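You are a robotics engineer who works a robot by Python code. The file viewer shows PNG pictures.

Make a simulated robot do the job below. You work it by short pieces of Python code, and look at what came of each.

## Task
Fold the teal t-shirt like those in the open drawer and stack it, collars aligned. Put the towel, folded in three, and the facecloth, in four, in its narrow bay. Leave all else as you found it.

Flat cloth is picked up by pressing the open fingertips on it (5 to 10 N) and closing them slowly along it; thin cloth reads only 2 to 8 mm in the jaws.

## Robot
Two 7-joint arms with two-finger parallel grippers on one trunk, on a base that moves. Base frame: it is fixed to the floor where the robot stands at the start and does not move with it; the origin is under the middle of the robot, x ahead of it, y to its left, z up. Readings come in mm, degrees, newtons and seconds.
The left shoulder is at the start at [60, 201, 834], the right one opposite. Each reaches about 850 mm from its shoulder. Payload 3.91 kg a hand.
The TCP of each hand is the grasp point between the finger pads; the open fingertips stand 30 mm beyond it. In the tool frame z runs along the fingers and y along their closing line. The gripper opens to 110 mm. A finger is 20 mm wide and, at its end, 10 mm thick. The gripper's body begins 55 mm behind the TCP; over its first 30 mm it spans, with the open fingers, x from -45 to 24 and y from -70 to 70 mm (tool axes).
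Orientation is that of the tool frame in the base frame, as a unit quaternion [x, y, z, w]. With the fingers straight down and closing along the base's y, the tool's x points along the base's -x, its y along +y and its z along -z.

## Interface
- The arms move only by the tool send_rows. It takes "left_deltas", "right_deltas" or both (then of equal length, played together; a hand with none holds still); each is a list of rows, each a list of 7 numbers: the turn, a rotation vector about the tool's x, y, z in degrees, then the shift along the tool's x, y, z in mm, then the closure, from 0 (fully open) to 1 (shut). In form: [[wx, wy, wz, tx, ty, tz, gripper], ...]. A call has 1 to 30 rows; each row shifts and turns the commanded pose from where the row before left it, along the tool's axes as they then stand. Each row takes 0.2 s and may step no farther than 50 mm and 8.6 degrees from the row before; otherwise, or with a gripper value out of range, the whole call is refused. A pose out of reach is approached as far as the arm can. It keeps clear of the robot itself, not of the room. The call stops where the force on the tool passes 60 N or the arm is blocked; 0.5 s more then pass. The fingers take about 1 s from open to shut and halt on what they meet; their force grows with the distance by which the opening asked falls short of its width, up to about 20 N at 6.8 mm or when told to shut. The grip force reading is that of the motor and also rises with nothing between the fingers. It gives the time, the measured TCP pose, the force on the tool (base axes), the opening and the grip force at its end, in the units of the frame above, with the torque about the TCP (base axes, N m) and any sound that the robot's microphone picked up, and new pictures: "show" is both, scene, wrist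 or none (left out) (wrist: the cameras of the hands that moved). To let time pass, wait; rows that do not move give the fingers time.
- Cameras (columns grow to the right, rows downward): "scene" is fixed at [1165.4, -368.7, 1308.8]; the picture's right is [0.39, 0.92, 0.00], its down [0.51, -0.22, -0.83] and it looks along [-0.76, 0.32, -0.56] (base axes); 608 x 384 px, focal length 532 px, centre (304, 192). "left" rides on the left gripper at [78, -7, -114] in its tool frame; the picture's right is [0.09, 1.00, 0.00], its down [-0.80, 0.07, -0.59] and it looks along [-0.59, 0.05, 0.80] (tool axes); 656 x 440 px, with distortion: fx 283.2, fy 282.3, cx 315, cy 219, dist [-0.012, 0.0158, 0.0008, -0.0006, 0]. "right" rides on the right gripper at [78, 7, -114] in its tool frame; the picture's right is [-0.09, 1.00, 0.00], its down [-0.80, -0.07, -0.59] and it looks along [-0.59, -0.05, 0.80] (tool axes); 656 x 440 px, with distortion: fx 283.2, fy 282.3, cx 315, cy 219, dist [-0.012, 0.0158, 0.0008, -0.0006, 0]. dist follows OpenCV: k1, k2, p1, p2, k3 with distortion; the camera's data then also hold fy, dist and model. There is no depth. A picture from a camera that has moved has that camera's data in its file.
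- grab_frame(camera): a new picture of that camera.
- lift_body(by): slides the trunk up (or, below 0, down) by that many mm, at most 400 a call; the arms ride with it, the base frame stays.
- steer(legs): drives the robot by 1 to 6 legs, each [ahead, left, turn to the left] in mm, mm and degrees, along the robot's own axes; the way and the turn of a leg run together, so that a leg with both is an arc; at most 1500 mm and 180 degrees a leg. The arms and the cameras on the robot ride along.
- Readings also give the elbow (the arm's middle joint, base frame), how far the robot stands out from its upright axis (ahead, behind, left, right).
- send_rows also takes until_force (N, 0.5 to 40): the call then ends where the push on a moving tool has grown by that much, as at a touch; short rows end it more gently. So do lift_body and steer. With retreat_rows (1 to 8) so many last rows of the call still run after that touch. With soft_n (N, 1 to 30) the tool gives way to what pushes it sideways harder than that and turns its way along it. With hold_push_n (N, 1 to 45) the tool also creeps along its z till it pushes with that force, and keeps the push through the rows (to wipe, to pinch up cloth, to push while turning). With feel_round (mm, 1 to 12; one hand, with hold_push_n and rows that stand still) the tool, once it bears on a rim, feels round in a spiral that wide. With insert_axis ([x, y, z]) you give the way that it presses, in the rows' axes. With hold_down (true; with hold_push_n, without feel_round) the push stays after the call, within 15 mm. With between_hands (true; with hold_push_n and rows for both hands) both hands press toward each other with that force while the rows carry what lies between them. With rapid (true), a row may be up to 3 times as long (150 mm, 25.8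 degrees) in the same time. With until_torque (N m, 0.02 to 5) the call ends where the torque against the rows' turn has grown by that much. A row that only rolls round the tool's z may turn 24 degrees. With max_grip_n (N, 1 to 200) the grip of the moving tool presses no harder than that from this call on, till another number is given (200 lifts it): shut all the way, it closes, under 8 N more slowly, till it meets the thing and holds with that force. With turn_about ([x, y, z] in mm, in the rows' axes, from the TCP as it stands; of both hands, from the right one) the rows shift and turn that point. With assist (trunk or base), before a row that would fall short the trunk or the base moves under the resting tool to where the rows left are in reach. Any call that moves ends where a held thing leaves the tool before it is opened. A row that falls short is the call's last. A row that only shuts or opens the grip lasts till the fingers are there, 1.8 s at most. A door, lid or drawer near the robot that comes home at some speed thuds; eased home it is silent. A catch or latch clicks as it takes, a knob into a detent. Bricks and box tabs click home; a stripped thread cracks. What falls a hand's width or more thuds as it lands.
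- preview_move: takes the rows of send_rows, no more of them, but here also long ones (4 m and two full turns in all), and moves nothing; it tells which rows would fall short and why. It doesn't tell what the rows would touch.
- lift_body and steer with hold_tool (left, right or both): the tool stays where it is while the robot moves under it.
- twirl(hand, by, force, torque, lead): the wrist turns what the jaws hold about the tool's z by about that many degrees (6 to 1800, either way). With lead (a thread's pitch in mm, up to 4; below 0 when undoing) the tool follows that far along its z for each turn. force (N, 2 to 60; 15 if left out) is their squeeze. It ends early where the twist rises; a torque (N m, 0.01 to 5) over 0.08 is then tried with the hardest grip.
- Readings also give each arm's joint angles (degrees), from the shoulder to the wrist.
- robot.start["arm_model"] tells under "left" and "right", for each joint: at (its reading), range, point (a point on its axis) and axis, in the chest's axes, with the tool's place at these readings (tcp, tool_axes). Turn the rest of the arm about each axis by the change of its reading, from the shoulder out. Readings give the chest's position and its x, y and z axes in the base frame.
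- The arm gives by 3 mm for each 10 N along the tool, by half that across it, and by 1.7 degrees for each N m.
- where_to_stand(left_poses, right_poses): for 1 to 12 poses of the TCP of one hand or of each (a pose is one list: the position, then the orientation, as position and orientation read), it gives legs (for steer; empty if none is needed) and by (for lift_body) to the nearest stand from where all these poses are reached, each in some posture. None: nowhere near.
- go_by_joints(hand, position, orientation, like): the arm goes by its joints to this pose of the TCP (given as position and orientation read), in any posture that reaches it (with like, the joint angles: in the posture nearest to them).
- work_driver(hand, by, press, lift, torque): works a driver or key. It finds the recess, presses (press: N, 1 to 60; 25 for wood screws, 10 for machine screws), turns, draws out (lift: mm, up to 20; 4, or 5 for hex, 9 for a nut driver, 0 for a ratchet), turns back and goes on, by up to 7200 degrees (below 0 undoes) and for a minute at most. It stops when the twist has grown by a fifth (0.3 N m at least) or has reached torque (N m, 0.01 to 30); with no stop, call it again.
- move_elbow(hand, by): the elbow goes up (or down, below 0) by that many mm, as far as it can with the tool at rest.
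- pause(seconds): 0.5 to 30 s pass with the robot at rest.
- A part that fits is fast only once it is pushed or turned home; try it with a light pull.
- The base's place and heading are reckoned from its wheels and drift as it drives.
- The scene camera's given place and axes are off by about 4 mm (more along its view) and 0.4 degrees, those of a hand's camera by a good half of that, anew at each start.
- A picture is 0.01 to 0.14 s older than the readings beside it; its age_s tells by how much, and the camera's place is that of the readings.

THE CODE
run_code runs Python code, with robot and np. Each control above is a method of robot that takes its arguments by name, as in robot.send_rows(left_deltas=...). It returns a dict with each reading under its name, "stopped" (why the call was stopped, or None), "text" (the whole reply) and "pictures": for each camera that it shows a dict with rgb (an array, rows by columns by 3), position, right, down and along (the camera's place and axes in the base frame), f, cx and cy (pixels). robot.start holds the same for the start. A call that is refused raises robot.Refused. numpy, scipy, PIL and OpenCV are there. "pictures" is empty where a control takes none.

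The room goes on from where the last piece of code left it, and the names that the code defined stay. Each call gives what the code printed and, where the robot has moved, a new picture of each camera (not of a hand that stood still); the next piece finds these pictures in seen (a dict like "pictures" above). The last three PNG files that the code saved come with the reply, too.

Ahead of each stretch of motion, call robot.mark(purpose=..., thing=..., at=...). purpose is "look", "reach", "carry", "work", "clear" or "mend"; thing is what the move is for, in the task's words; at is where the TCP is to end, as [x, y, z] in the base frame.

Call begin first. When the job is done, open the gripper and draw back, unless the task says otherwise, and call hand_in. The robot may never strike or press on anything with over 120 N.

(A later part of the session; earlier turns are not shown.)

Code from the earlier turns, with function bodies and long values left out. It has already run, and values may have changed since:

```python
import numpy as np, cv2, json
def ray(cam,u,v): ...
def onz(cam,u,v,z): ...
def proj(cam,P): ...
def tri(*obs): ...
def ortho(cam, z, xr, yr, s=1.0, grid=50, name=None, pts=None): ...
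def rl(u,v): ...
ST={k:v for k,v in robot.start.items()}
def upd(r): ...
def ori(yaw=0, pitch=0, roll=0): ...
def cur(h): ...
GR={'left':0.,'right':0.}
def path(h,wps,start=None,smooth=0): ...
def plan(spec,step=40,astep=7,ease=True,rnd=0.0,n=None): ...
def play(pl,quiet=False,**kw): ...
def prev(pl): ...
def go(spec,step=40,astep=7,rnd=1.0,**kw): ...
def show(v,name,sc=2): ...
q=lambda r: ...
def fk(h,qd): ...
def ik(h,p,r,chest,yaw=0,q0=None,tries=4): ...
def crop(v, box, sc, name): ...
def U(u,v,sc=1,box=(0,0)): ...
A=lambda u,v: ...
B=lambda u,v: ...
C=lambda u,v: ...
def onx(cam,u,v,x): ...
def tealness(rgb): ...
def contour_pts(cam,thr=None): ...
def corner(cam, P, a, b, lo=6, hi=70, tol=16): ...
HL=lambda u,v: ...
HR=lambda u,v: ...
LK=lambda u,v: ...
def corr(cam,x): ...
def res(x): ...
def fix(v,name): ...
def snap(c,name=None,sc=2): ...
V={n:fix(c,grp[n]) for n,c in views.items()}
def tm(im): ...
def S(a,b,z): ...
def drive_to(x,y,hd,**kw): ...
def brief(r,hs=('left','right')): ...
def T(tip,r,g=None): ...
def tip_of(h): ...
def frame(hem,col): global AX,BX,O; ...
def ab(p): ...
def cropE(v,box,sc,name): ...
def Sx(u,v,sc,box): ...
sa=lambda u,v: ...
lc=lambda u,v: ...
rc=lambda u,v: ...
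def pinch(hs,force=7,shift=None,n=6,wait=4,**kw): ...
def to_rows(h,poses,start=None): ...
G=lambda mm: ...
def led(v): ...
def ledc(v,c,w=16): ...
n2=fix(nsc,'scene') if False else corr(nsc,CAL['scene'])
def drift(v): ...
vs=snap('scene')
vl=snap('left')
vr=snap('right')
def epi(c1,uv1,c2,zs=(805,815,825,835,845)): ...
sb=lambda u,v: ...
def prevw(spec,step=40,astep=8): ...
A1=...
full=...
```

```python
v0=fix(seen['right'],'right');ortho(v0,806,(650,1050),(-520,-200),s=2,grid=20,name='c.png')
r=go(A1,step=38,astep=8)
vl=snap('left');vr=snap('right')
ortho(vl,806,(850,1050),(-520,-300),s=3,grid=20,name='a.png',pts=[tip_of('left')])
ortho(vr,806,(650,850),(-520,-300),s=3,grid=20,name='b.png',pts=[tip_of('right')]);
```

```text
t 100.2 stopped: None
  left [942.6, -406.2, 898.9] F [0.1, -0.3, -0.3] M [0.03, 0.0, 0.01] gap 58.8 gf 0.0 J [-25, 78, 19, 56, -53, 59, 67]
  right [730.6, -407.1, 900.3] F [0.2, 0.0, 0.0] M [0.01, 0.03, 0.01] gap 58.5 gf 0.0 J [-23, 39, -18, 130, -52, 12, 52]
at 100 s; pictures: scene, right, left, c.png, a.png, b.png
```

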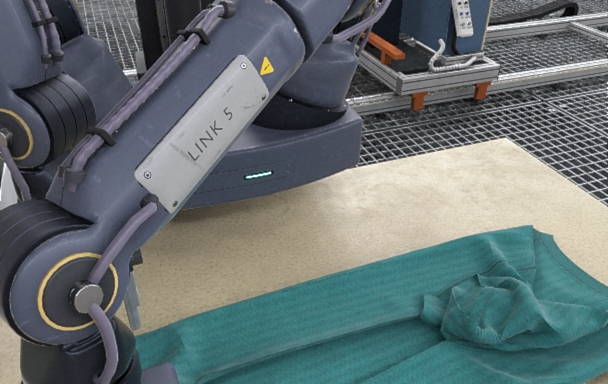

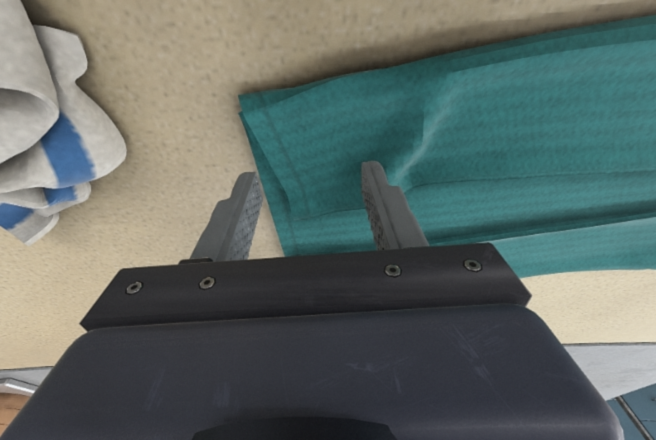

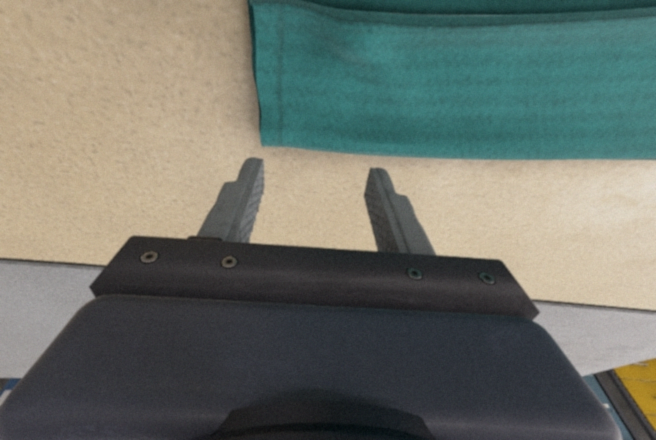

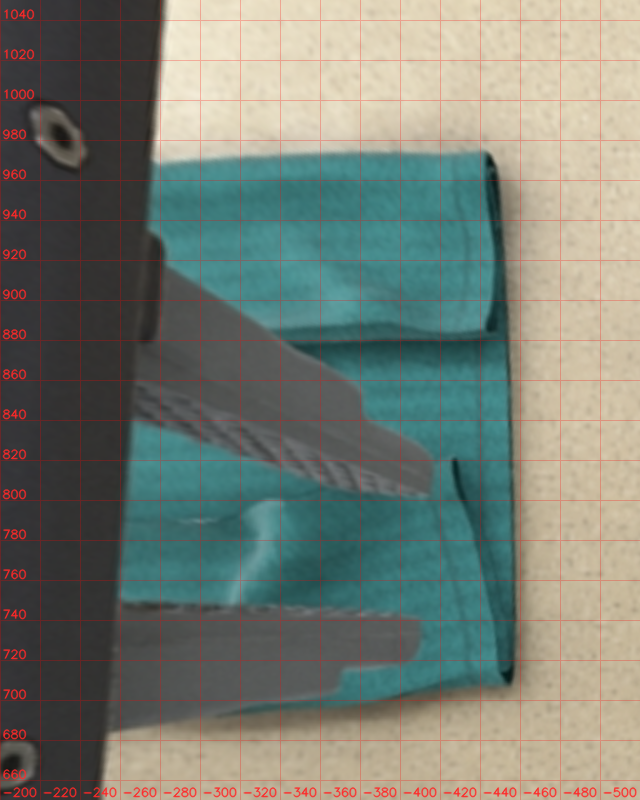

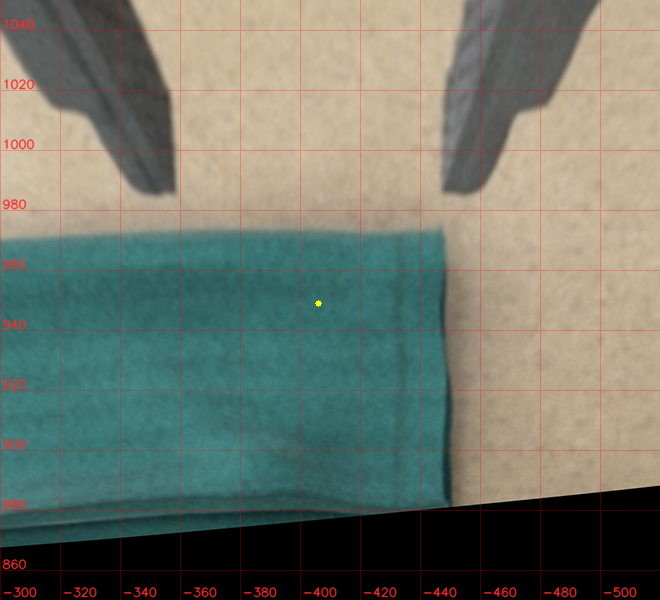

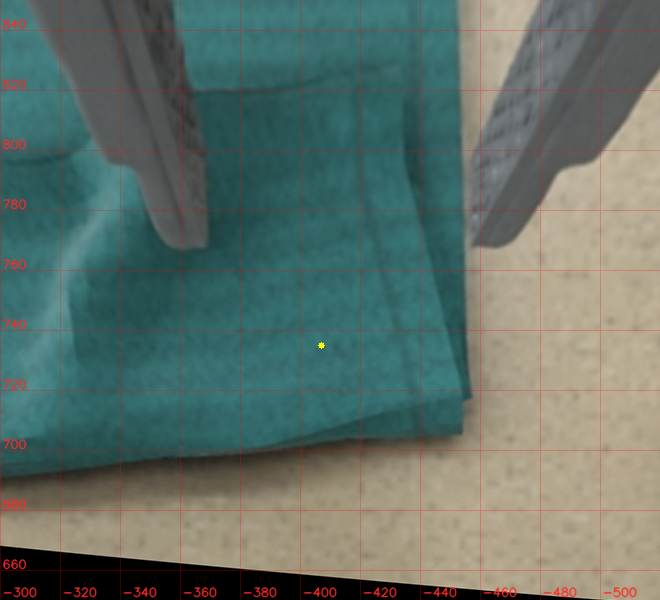

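```python
def pinch(hs,force=7,shift=None,n=8,wait=4,**kw):
    rows={}
    for h in hs:
        p,r=cur(h);g0=GR[h];s_=r.inv().apply(np.array((shift or {}).get(h,[0,0,0]),float))
        w=np.r_[.35,np.ones(n-1),.5];w/=w.sum()
        rows[h]=[[0,0,0,0,0,0,g0]]*wait+[[0,0,0,*map(float,s_*w[i]),round(float(min(1,g0+(1-g0)*(i+1)/n)),3)] for i in range(n+1)]+[[0,0,0,0,0,0,1.]]*3
    r=upd(robot.send_rows(**{h+'_deltas':v for h,v in rows.items()},hold_push_n=force,**kw))
    for h in hs: GR[h]=1. if r[h+'_finger_gap']<35 else GR[h]
    brief(r,hs);return r
robot.mark(purpose='reach',thing='teal t-shirt',at=[942,-382,836])
r=go({'left':[T((947,-405,811),ori(0,12))],'right':[T((734,-406,811),ori(0,8))]},step=22)
if 'out of reach' not in r['text']:
    r=pinch(['left','right'],shift={'left':[0,24,0],'right':[0,24,0]},n=10,wait=4,force=8)
    print(tip_of('left'),tip_of('right'))
snap('left','a.png',1.5);snap('right','b.png',1.5);
```

```text
t 102.4 stopped: None
  left [940.6, -405.6, 840.8] F [0.1, -0.1, 0.2] M [0.01, 0.01, 0.01] gap 58.8 gf 0.0 J [-24, 84, 16, 55, -54, 54, 67]
  right [730.3, -404.4, 840.1] F [0.0, 0.0, 0.1] M [0.01, -0.01, 0.0] gap 58.5 gf 0.0 J [-31, 56, -30, 128, -51, -6, 57]
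t 106.4 stopped: None
  left [942.6, -382.6, 835.8] F [-0.8, -2.1, 7.7] M [-0.08, 0.06, 0.01] gap 8.9 gf 7.7 J [-22, 82, 15, 60, -54, 50, 68]
  right [730.8, -381.3, 835.7] F [-0.2, -1.6, 8.1] M [-0.08, 0.01, -0.01] gap 8.5 gf 10.3 J [-35, 58, -29, 127, -47, -5, 59]
[ 948.98441944 -382.84510206  806.48824274] [ 734.98754096 -381.42804322  805.9939719 ]
at 106 s; pictures: scene, right, left, a.png, b.png
```

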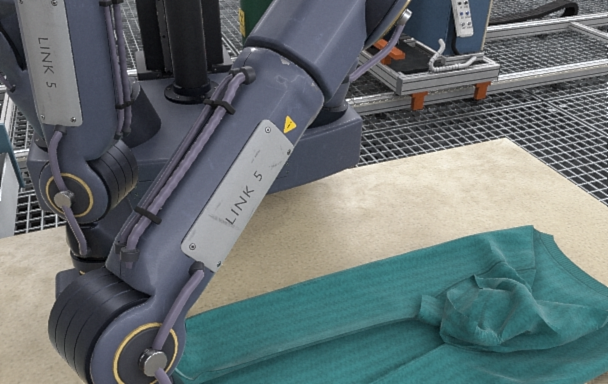

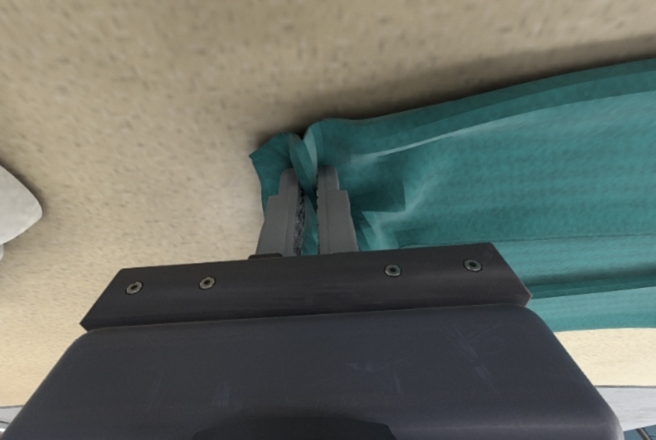

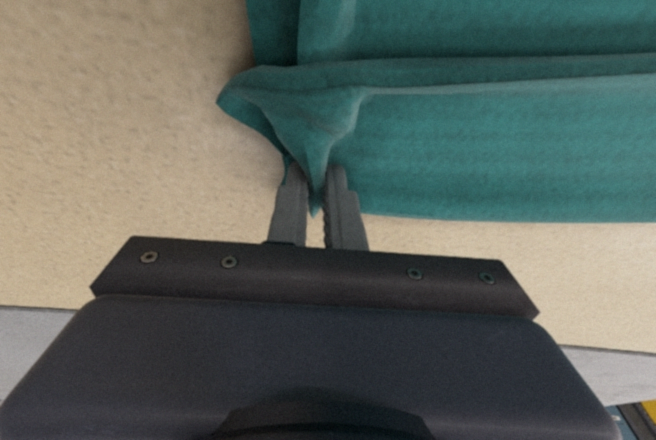

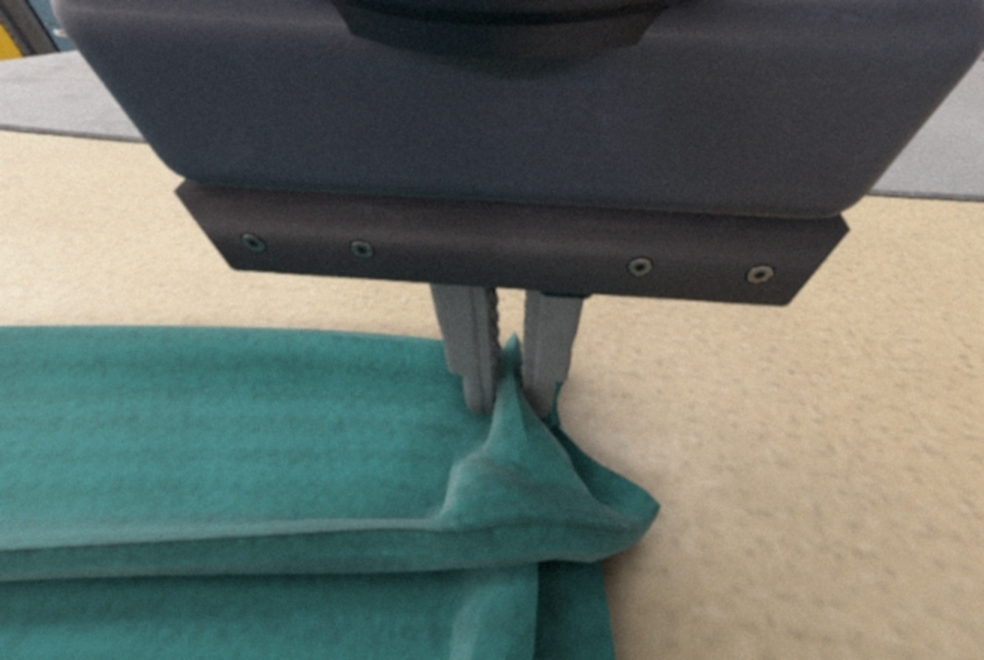

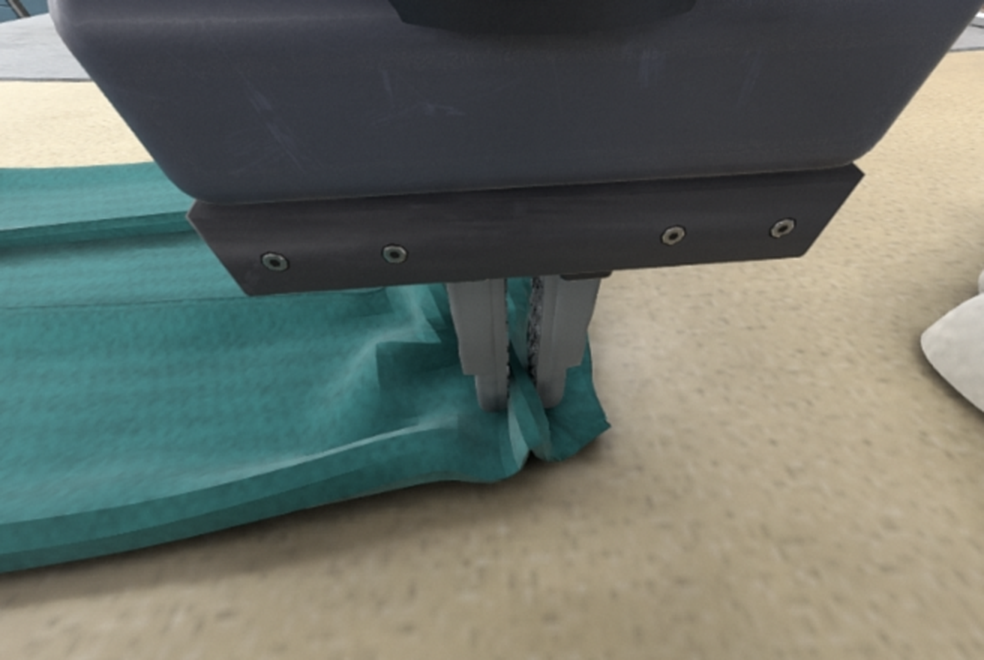

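```python
spec={'left':[T((948,-360,840),ori(0,12)),T((942,-165,1022),ori(0,10)),T((938,-85,1018),ori(0,10)),T((930,112,842),ori(0,8))],
      'right':[T((734,-359,840),ori(0,8)),T((728,-165,1022),ori(0,8)),T((724,-85,1018),ori(0,8)),T((716,112,842),ori(0,8))]}
pl=plan(spec,step=27,astep=5,rnd=1.3)
pr=prev(pl)
if 'every row' in pr['text']:
    robot.mark(purpose='work',thing='teal t-shirt',at=list(map(float,pl['left'][-1][0])))
    r=play(pl)
    vs=snap('scene','a.png');vl=snap('left');vr=snap('right')
    ortho(vs,815,(620,1020),(-250,300),s=2,grid=50,name='b.png')
    ortho(vl,815,(800,1100),(-250,300),s=2,grid=50,name='c.png');
```

```text
every row is in reach
t 112.7 stopped: None
  left [926.7, 113.8, 871.8] F [0.3, -0.3, -0.2] M [0.0, 0.05, 0.0] gap 8.5 gf 7.1 J [34, 45, 15, 93, -48, 36, 17]
  right [710.2, 113.2, 869.9] F [0.1, -0.3, 0.0] M [0.0, -0.02, -0.01] gap 8.1 gf 9.2 J [-68, 90, 4, 49, -22, 57, 74]
at 113 s; pictures: scene, right, left, a.png, b.png, c.png
```

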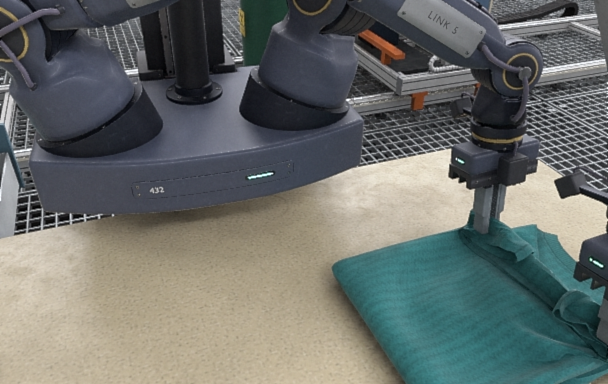

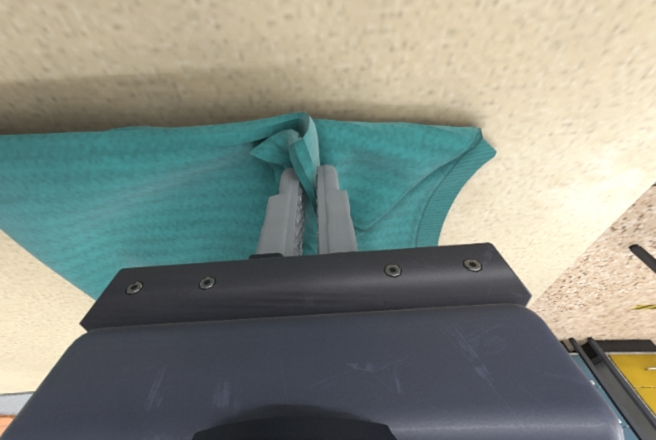

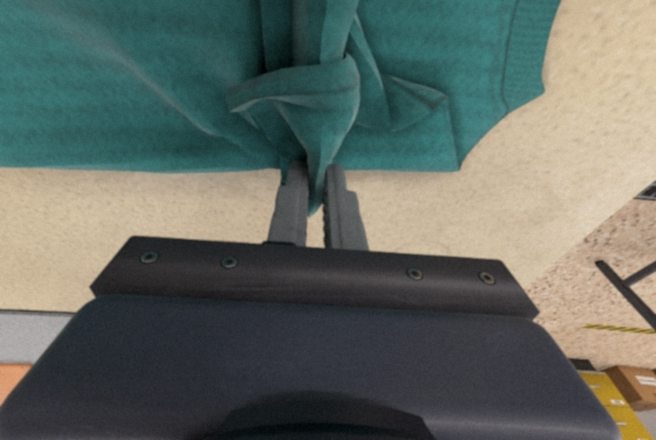

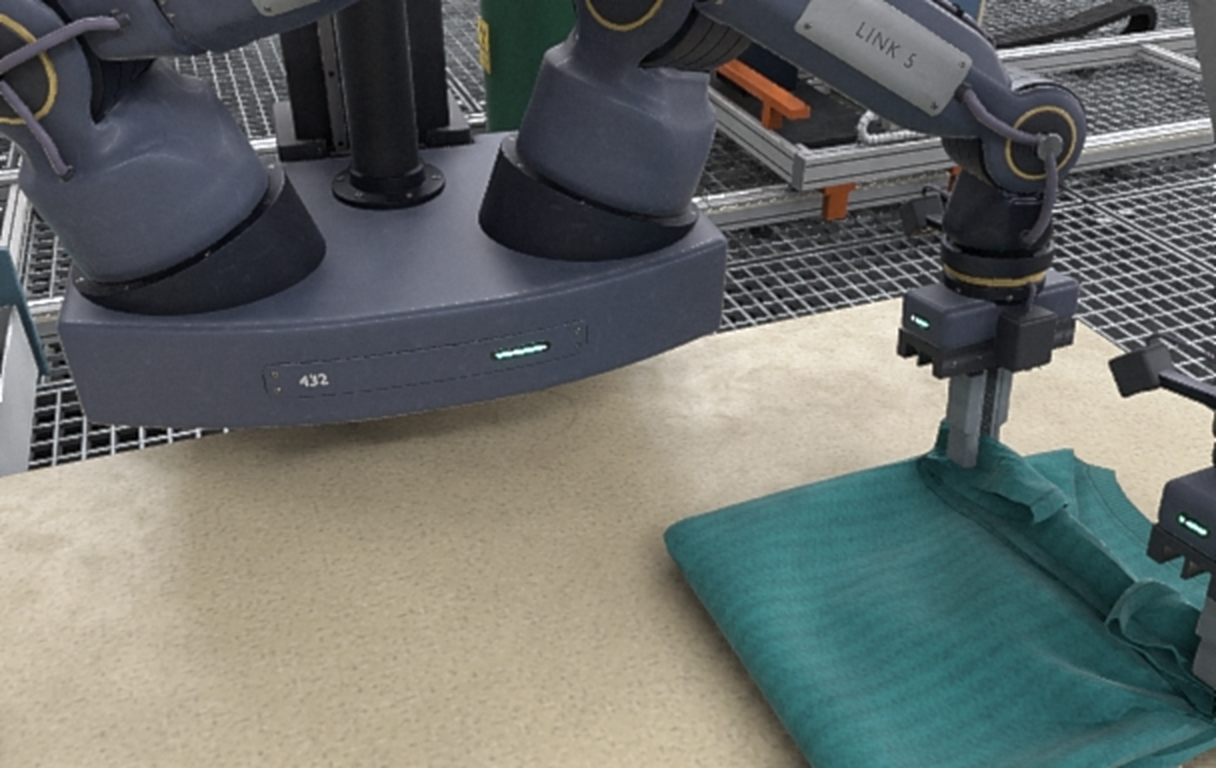

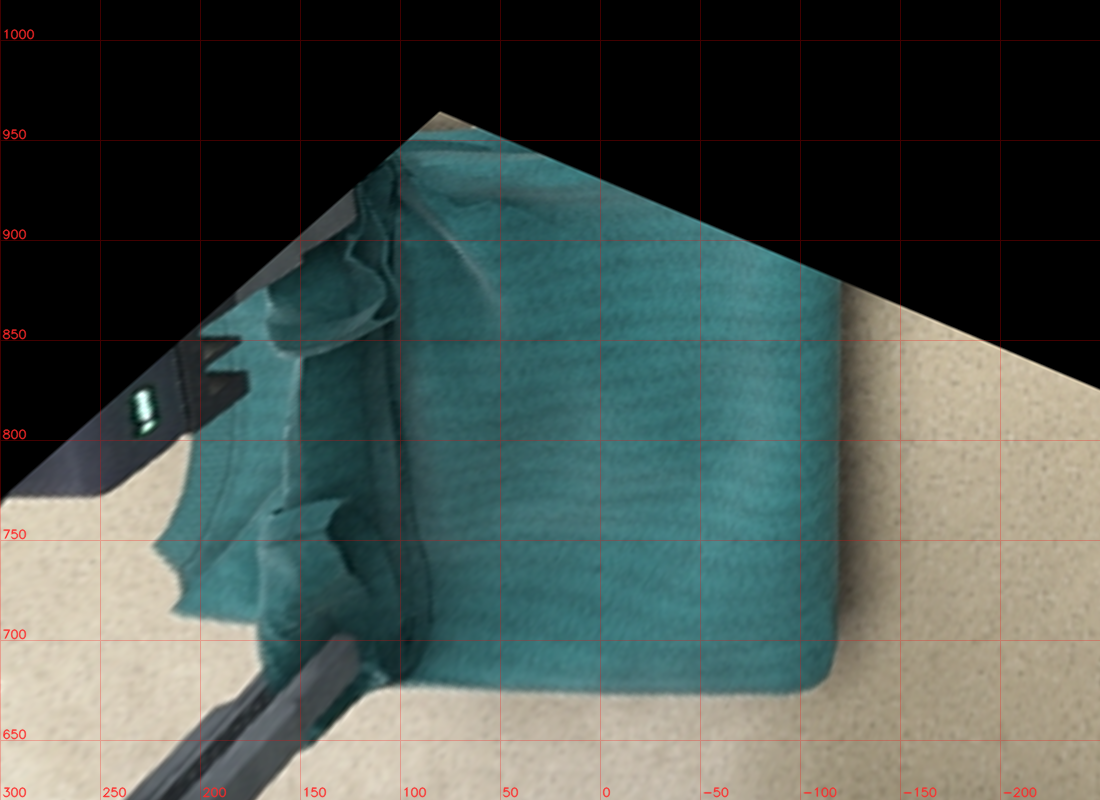

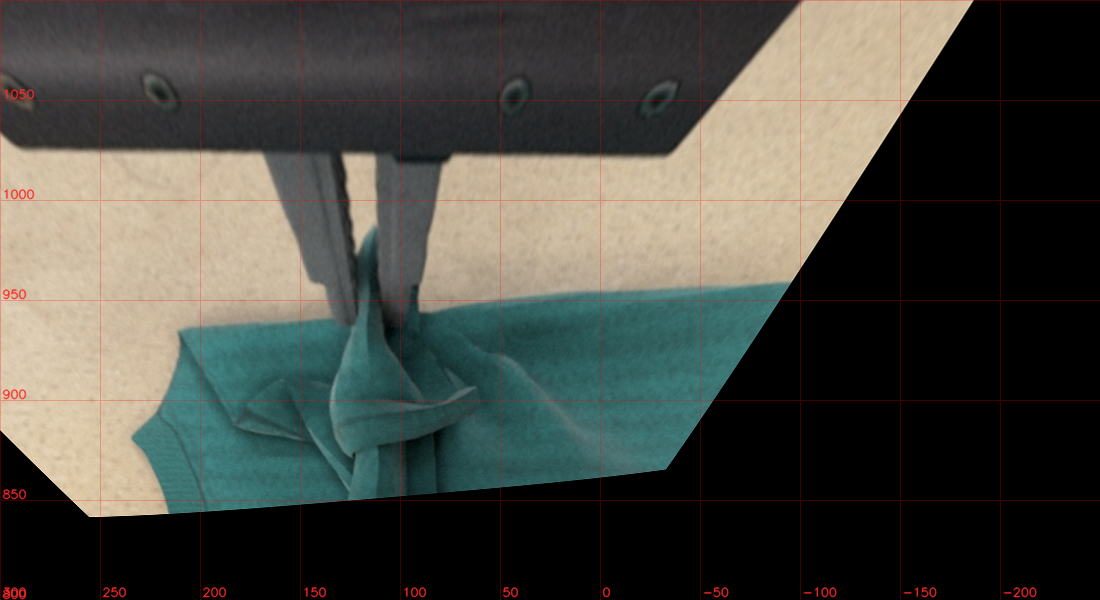

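```python
spec={'left':[T((930,104,842),ori(0,8),G(56)),T((930,150,834),ori(0,8),G(50)),T((928,205,826),ori(0,8),G(20)),T((925,205,880),ori(0,8),G(20))],
      'right':[T((716,104,842),ori(0,8),G(56)),T((718,150,836),ori(0,8,10),G(50)),T((722,205,827),ori(0,8,24),G(20)),T((722,190,880),ori(0,8,20),G(20))]}
if prevw(spec):
    robot.mark(purpose='work',thing='teal t-shirt',at=[925,205,856])
    pl=plan({h:w[:1] for h,w in spec.items()},n=4,ease=False)
    p2=plan(spec,step=16,astep=5,rnd=.6)
    for h in pl: pl[h]+=[pl[h][-1]]+[x for x in p2[h] if x[0][1]>pl[h][-1][0][1]+10]
    r=play(pl)
    vs=snap('scene','a.png');vl=snap('left');vr=snap('right')
    ortho(vs,815,(620,1020),(-250,300),s=2,grid=50,name='b.png')
```

```text
every row is in reach
t 116.3 stopped: None
  left [920.6, 204.7, 909.6] F [0.4, -0.1, -0.3] M [0.01, 0.06, 0.0] gap 20.4 gf 0.1 J [48, 41, 22, 86, -41, 44, -1]
  right [718.6, 179.9, 907.7] F [0.1, 0.0, 0.0] M [0.01, 0.02, 0.0] gap 20.0 gf 0.1 J [-65, 88, 8, 49, -19, 42, 70]
at 116 s; pictures: scene, right, left, a.png, b.png
```

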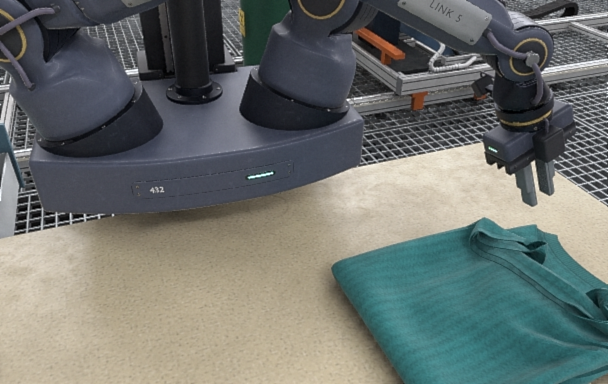

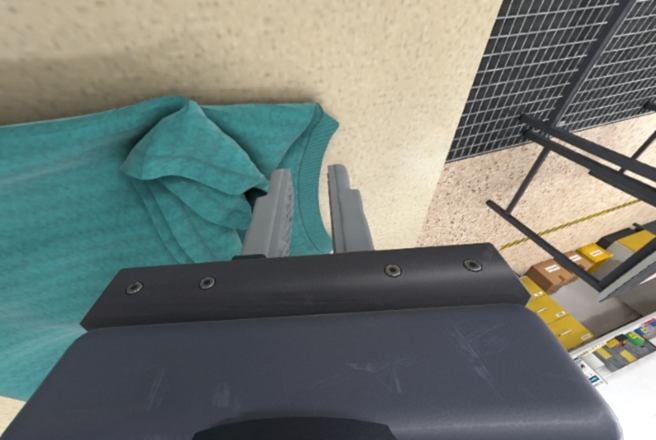

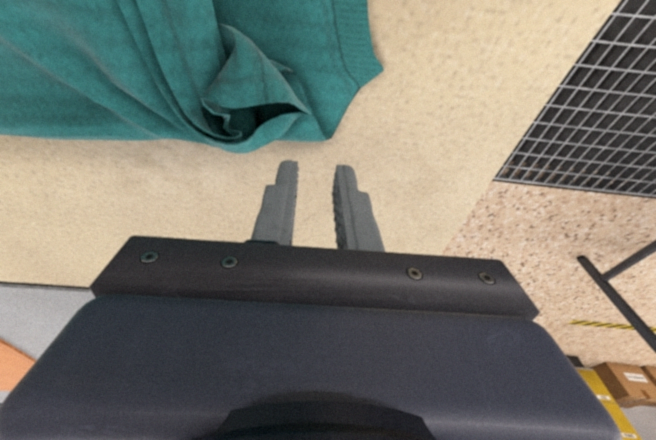

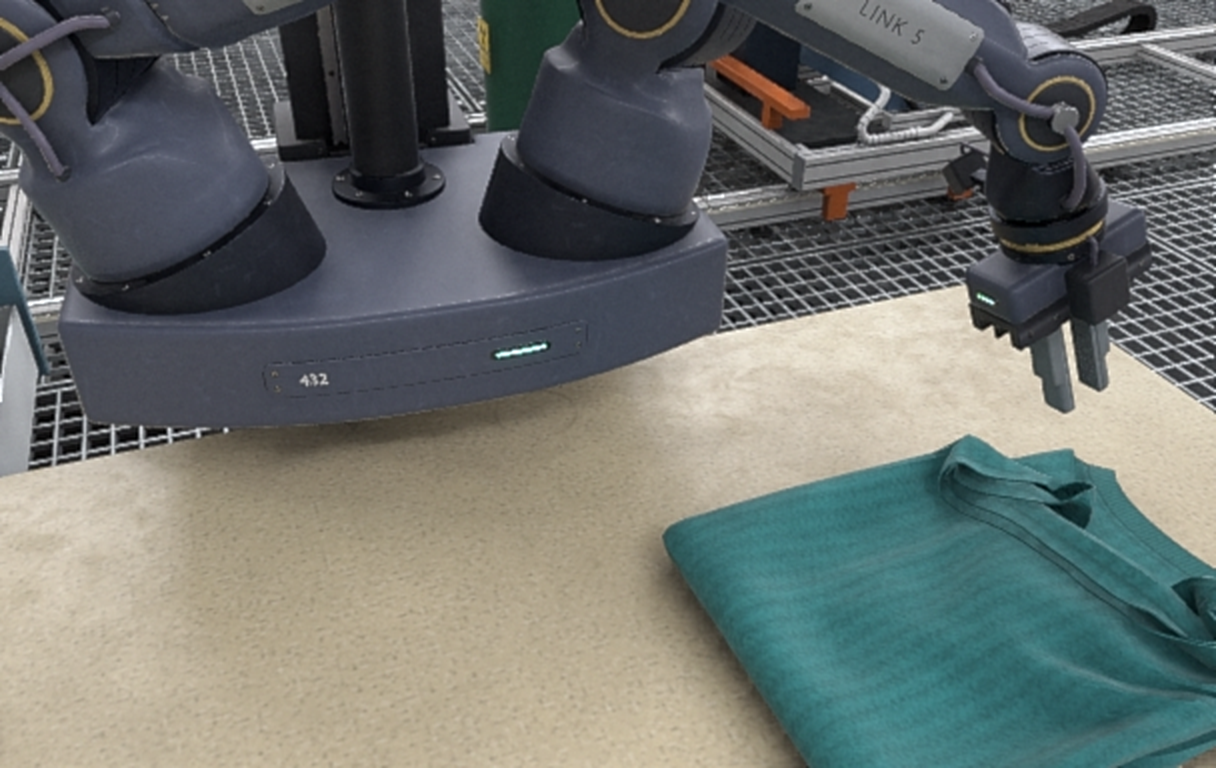

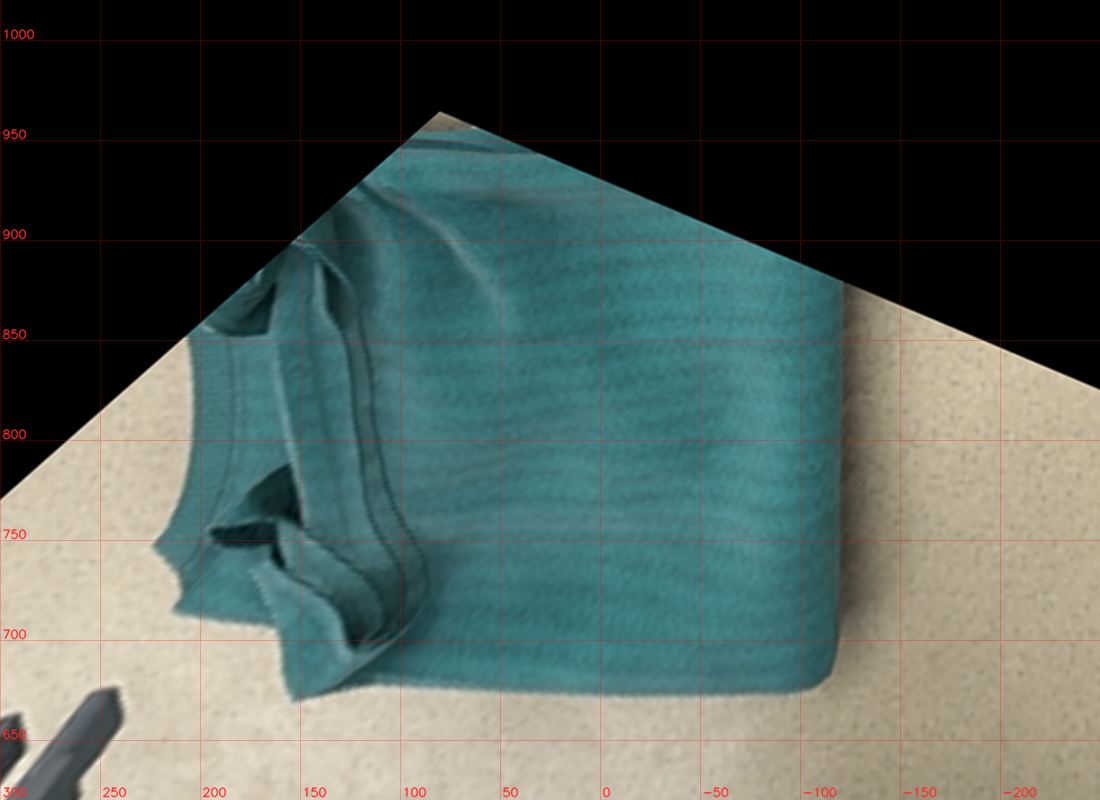

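```python
ortho(V['look1'],0,(-1400,600),(-2200,-200),s=.5,grid=200,name='a.png')
ortho(n2,0,(-2000,0),(-1200,1200),s=.5,grid=200,name='b.png')
ortho(V['R2'],700,(-200,500),(-1400,-600),s=1.4,grid=50,name='c.png');
```

```text
at 116 s; pictures: a.png, b.png, c.png
```

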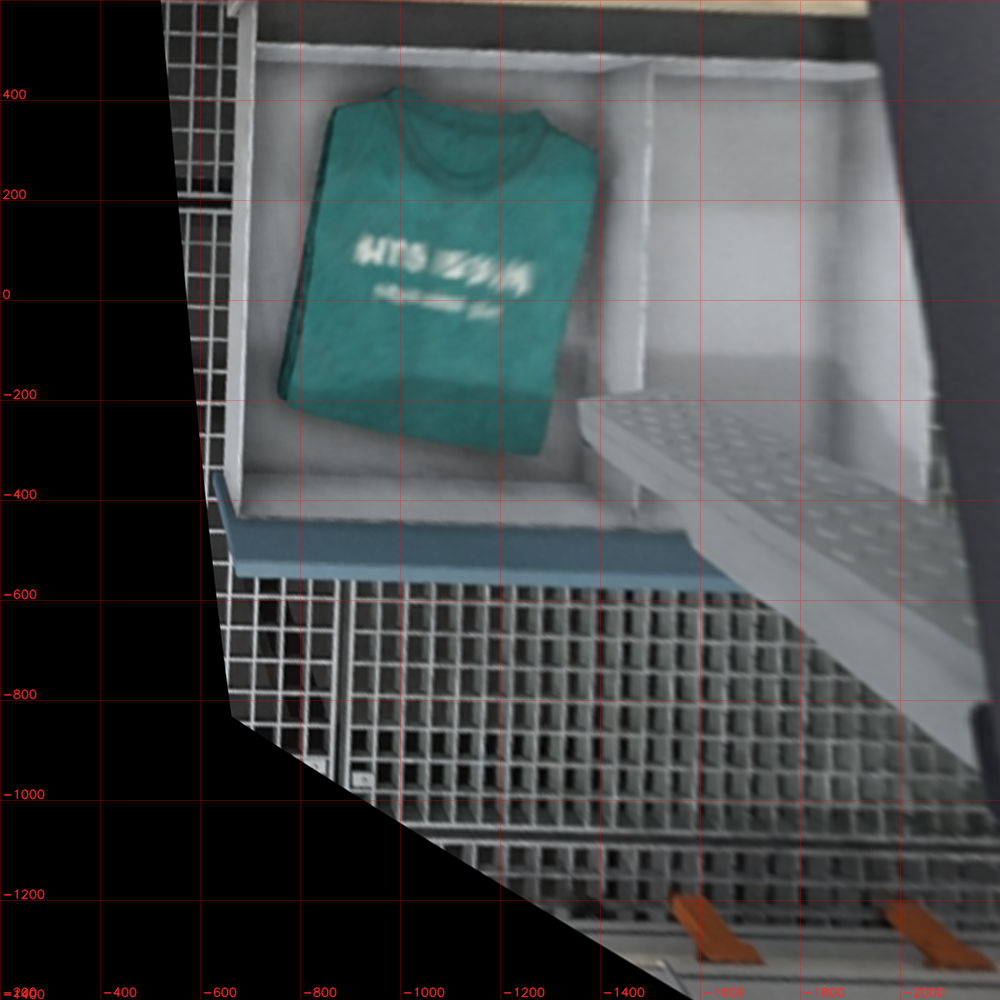

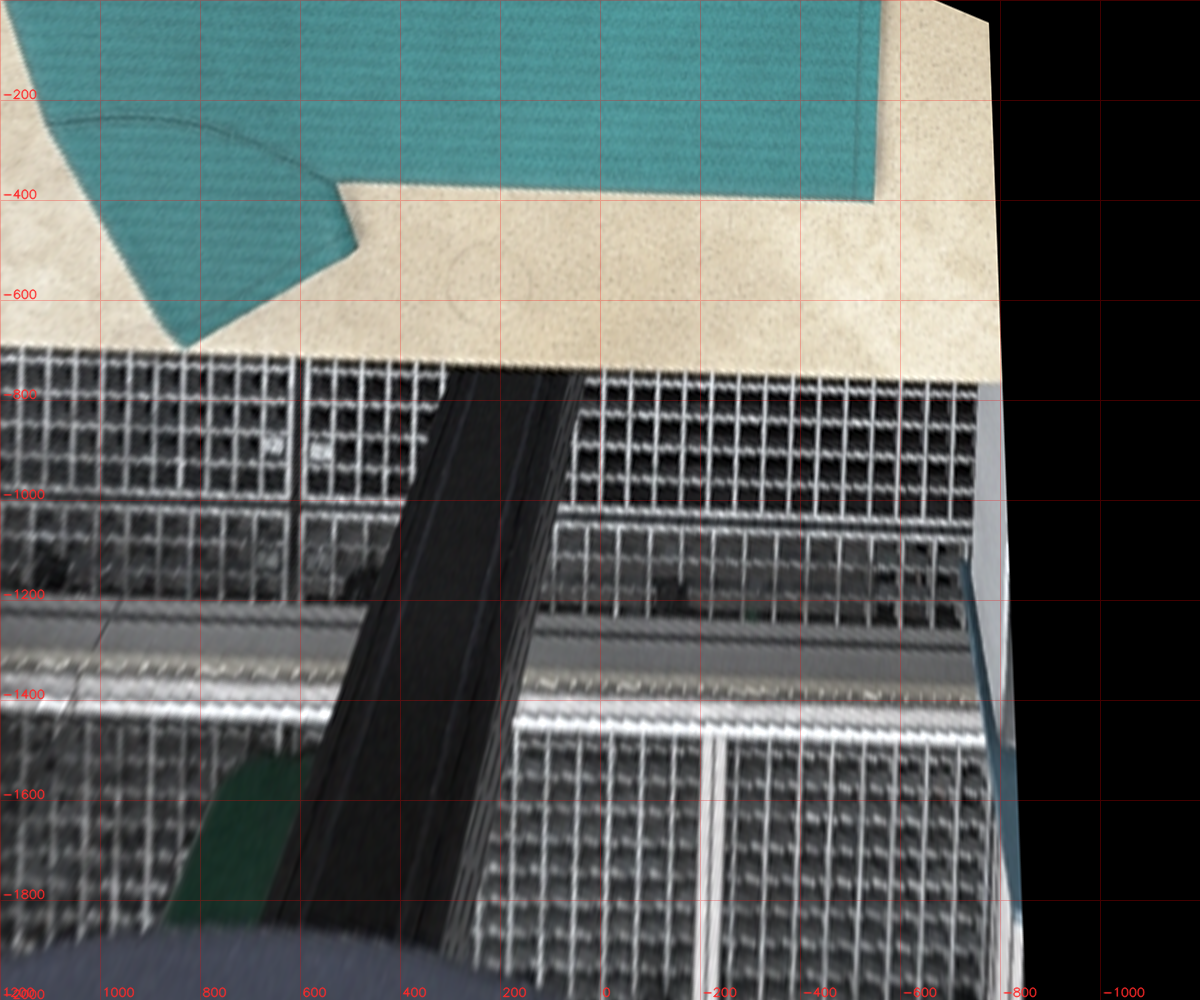

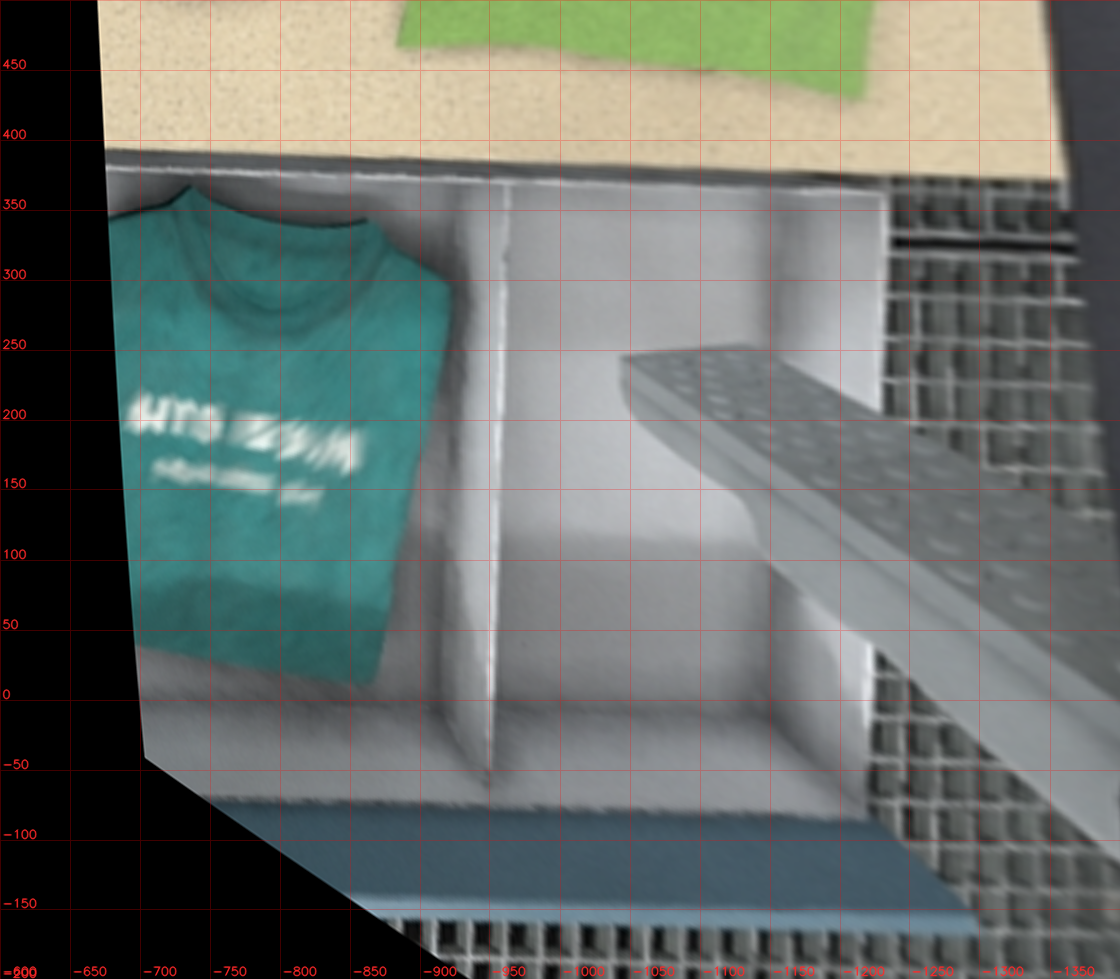

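```python
A2={'left':[T((926,60,905),ori(0,3,4),G(40)),T((926,-104,868),ori(0,0,9),G(46))],'right':[T((716,60,905),ori(0,3,12),G(40)),T((714,-104,868),ori(0,0,9),G(46))]}
full={'left':A2['left']+[T((926,-105,800),ori(0,0,9))],'right':A2['right']+[T((714,-105,800),ori(0,0,9))]}
if prevw(full):
    robot.mark(purpose='reach',thing='teal t-shirt',at=[926,-109,836])
    r=go(A2,step=35)
    vl=snap('left');vr=snap('right')
    ortho(vl,812,(830,1030),(-220,20),s=3,grid=20,name='a.png',pts=[tip_of('left')])
    ortho(vr,812,(630,830),(-220,20),s=3,grid=20,name='b.png',pts=[tip_of('right')]);
```

```text
every row is in reach
t 118.9 stopped: None
  left [926.3, -109.3, 895.9] F [0.2, -0.1, -0.1] M [0.02, 0.03, 0.01] gap 44.0 gf 0.0 J [2, 55, 14, 88, -51, 56, 50]
  right [711.9, -109.6, 898.3] F [0.2, 0.0, 0.0] M [0.01, 0.03, 0.0] gap 45.1 gf 0.1 J [-45, 60, 4, 104, -24, 27, 64]
at 119 s; pictures: scene, right, left, a.png, b.png
```

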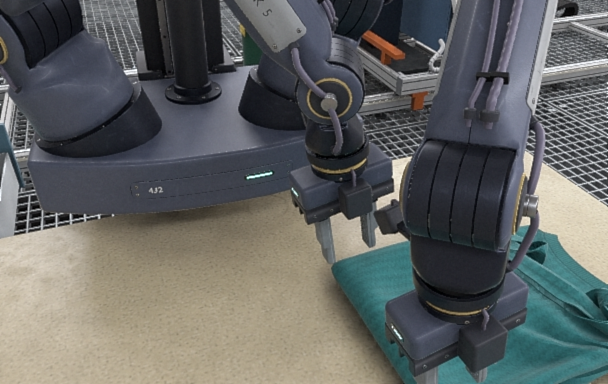

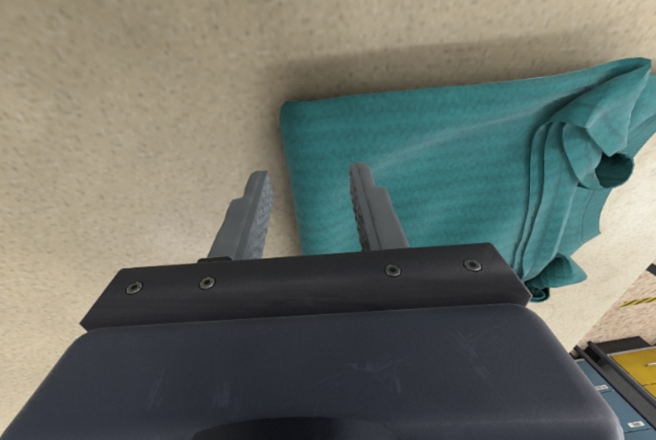

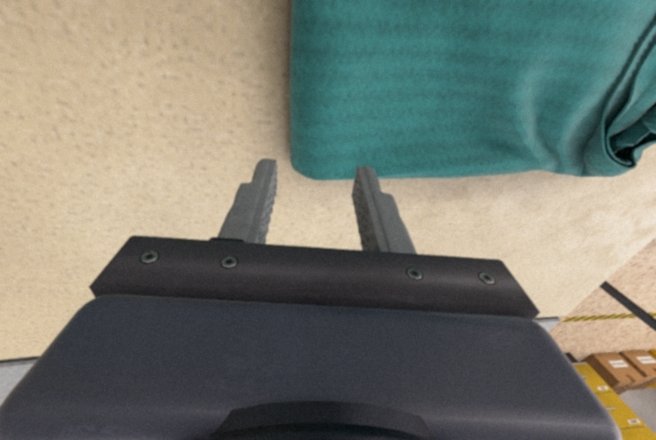

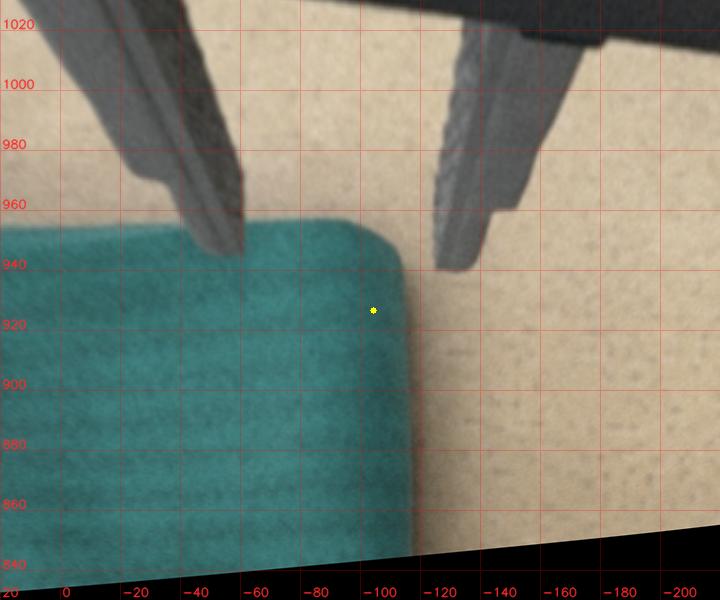

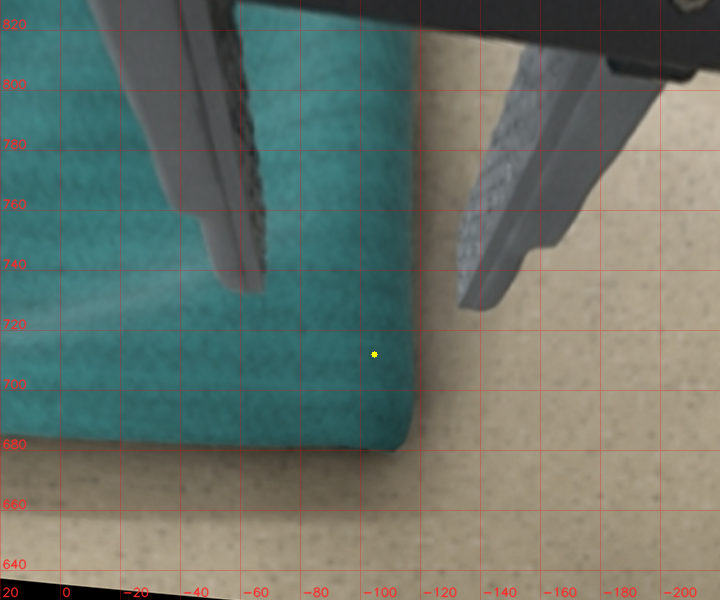

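```python
robot.mark(purpose='reach',thing='teal t-shirt',at=[924,-88,836])
r=go({'left':[T((924,-101,812),ori(0,0,9))],'right':[T((714,-102,812),ori(0,0,9))]},step=18)
if 'out of reach' not in r['text']:
    r=pinch(['left','right'],shift={'left':[0,15,2.4],'right':[0,15,2.4]},n=8,wait=5,force=6)
    print(tip_of('left'),tip_of('right'))
snap('left','a.png',1.5);snap('right','b.png',1.5);vs=snap('scene');crop(vs,(300,200,608,384),4,'c.png')
```

```text
t 120.4 stopped: None
  left [924.0, -104.9, 842.0] F [0.4, -0.2, 0.3] M [0.04, 0.04, 0.03] gap 44.0 gf 0.0 J [4, 61, 12, 87, -56, 50, 52]
  right [714.2, -106.6, 842.0] F [0.3, -0.1, 0.6] M [0.03, 0.04, 0.01] gap 45.1 gf 0.0 J [-45, 68, 2, 102, -25, 20, 64]
t 124.2 stopped: None
  left [924.0, -90.7, 839.4] F [-0.4, -1.6, 5.4] M [0.04, 0.09, 0.01] gap 10.7 gf 18.0 J [5, 61, 11, 88, -56, 50, 51]
  right [715.1, -91.4, 838.2] F [0.8, -1.7, 5.2] M [0.03, -0.02, -0.02] gap 7.8 gf 18.9 J [-46, 70, 2, 99, -24, 22, 65]
[923.95497345 -85.79822202 809.80320042] [715.10467956 -86.73447856 808.56500569]
at 125 s; pictures: scene, right, left, a.png, b.png, c.png
```

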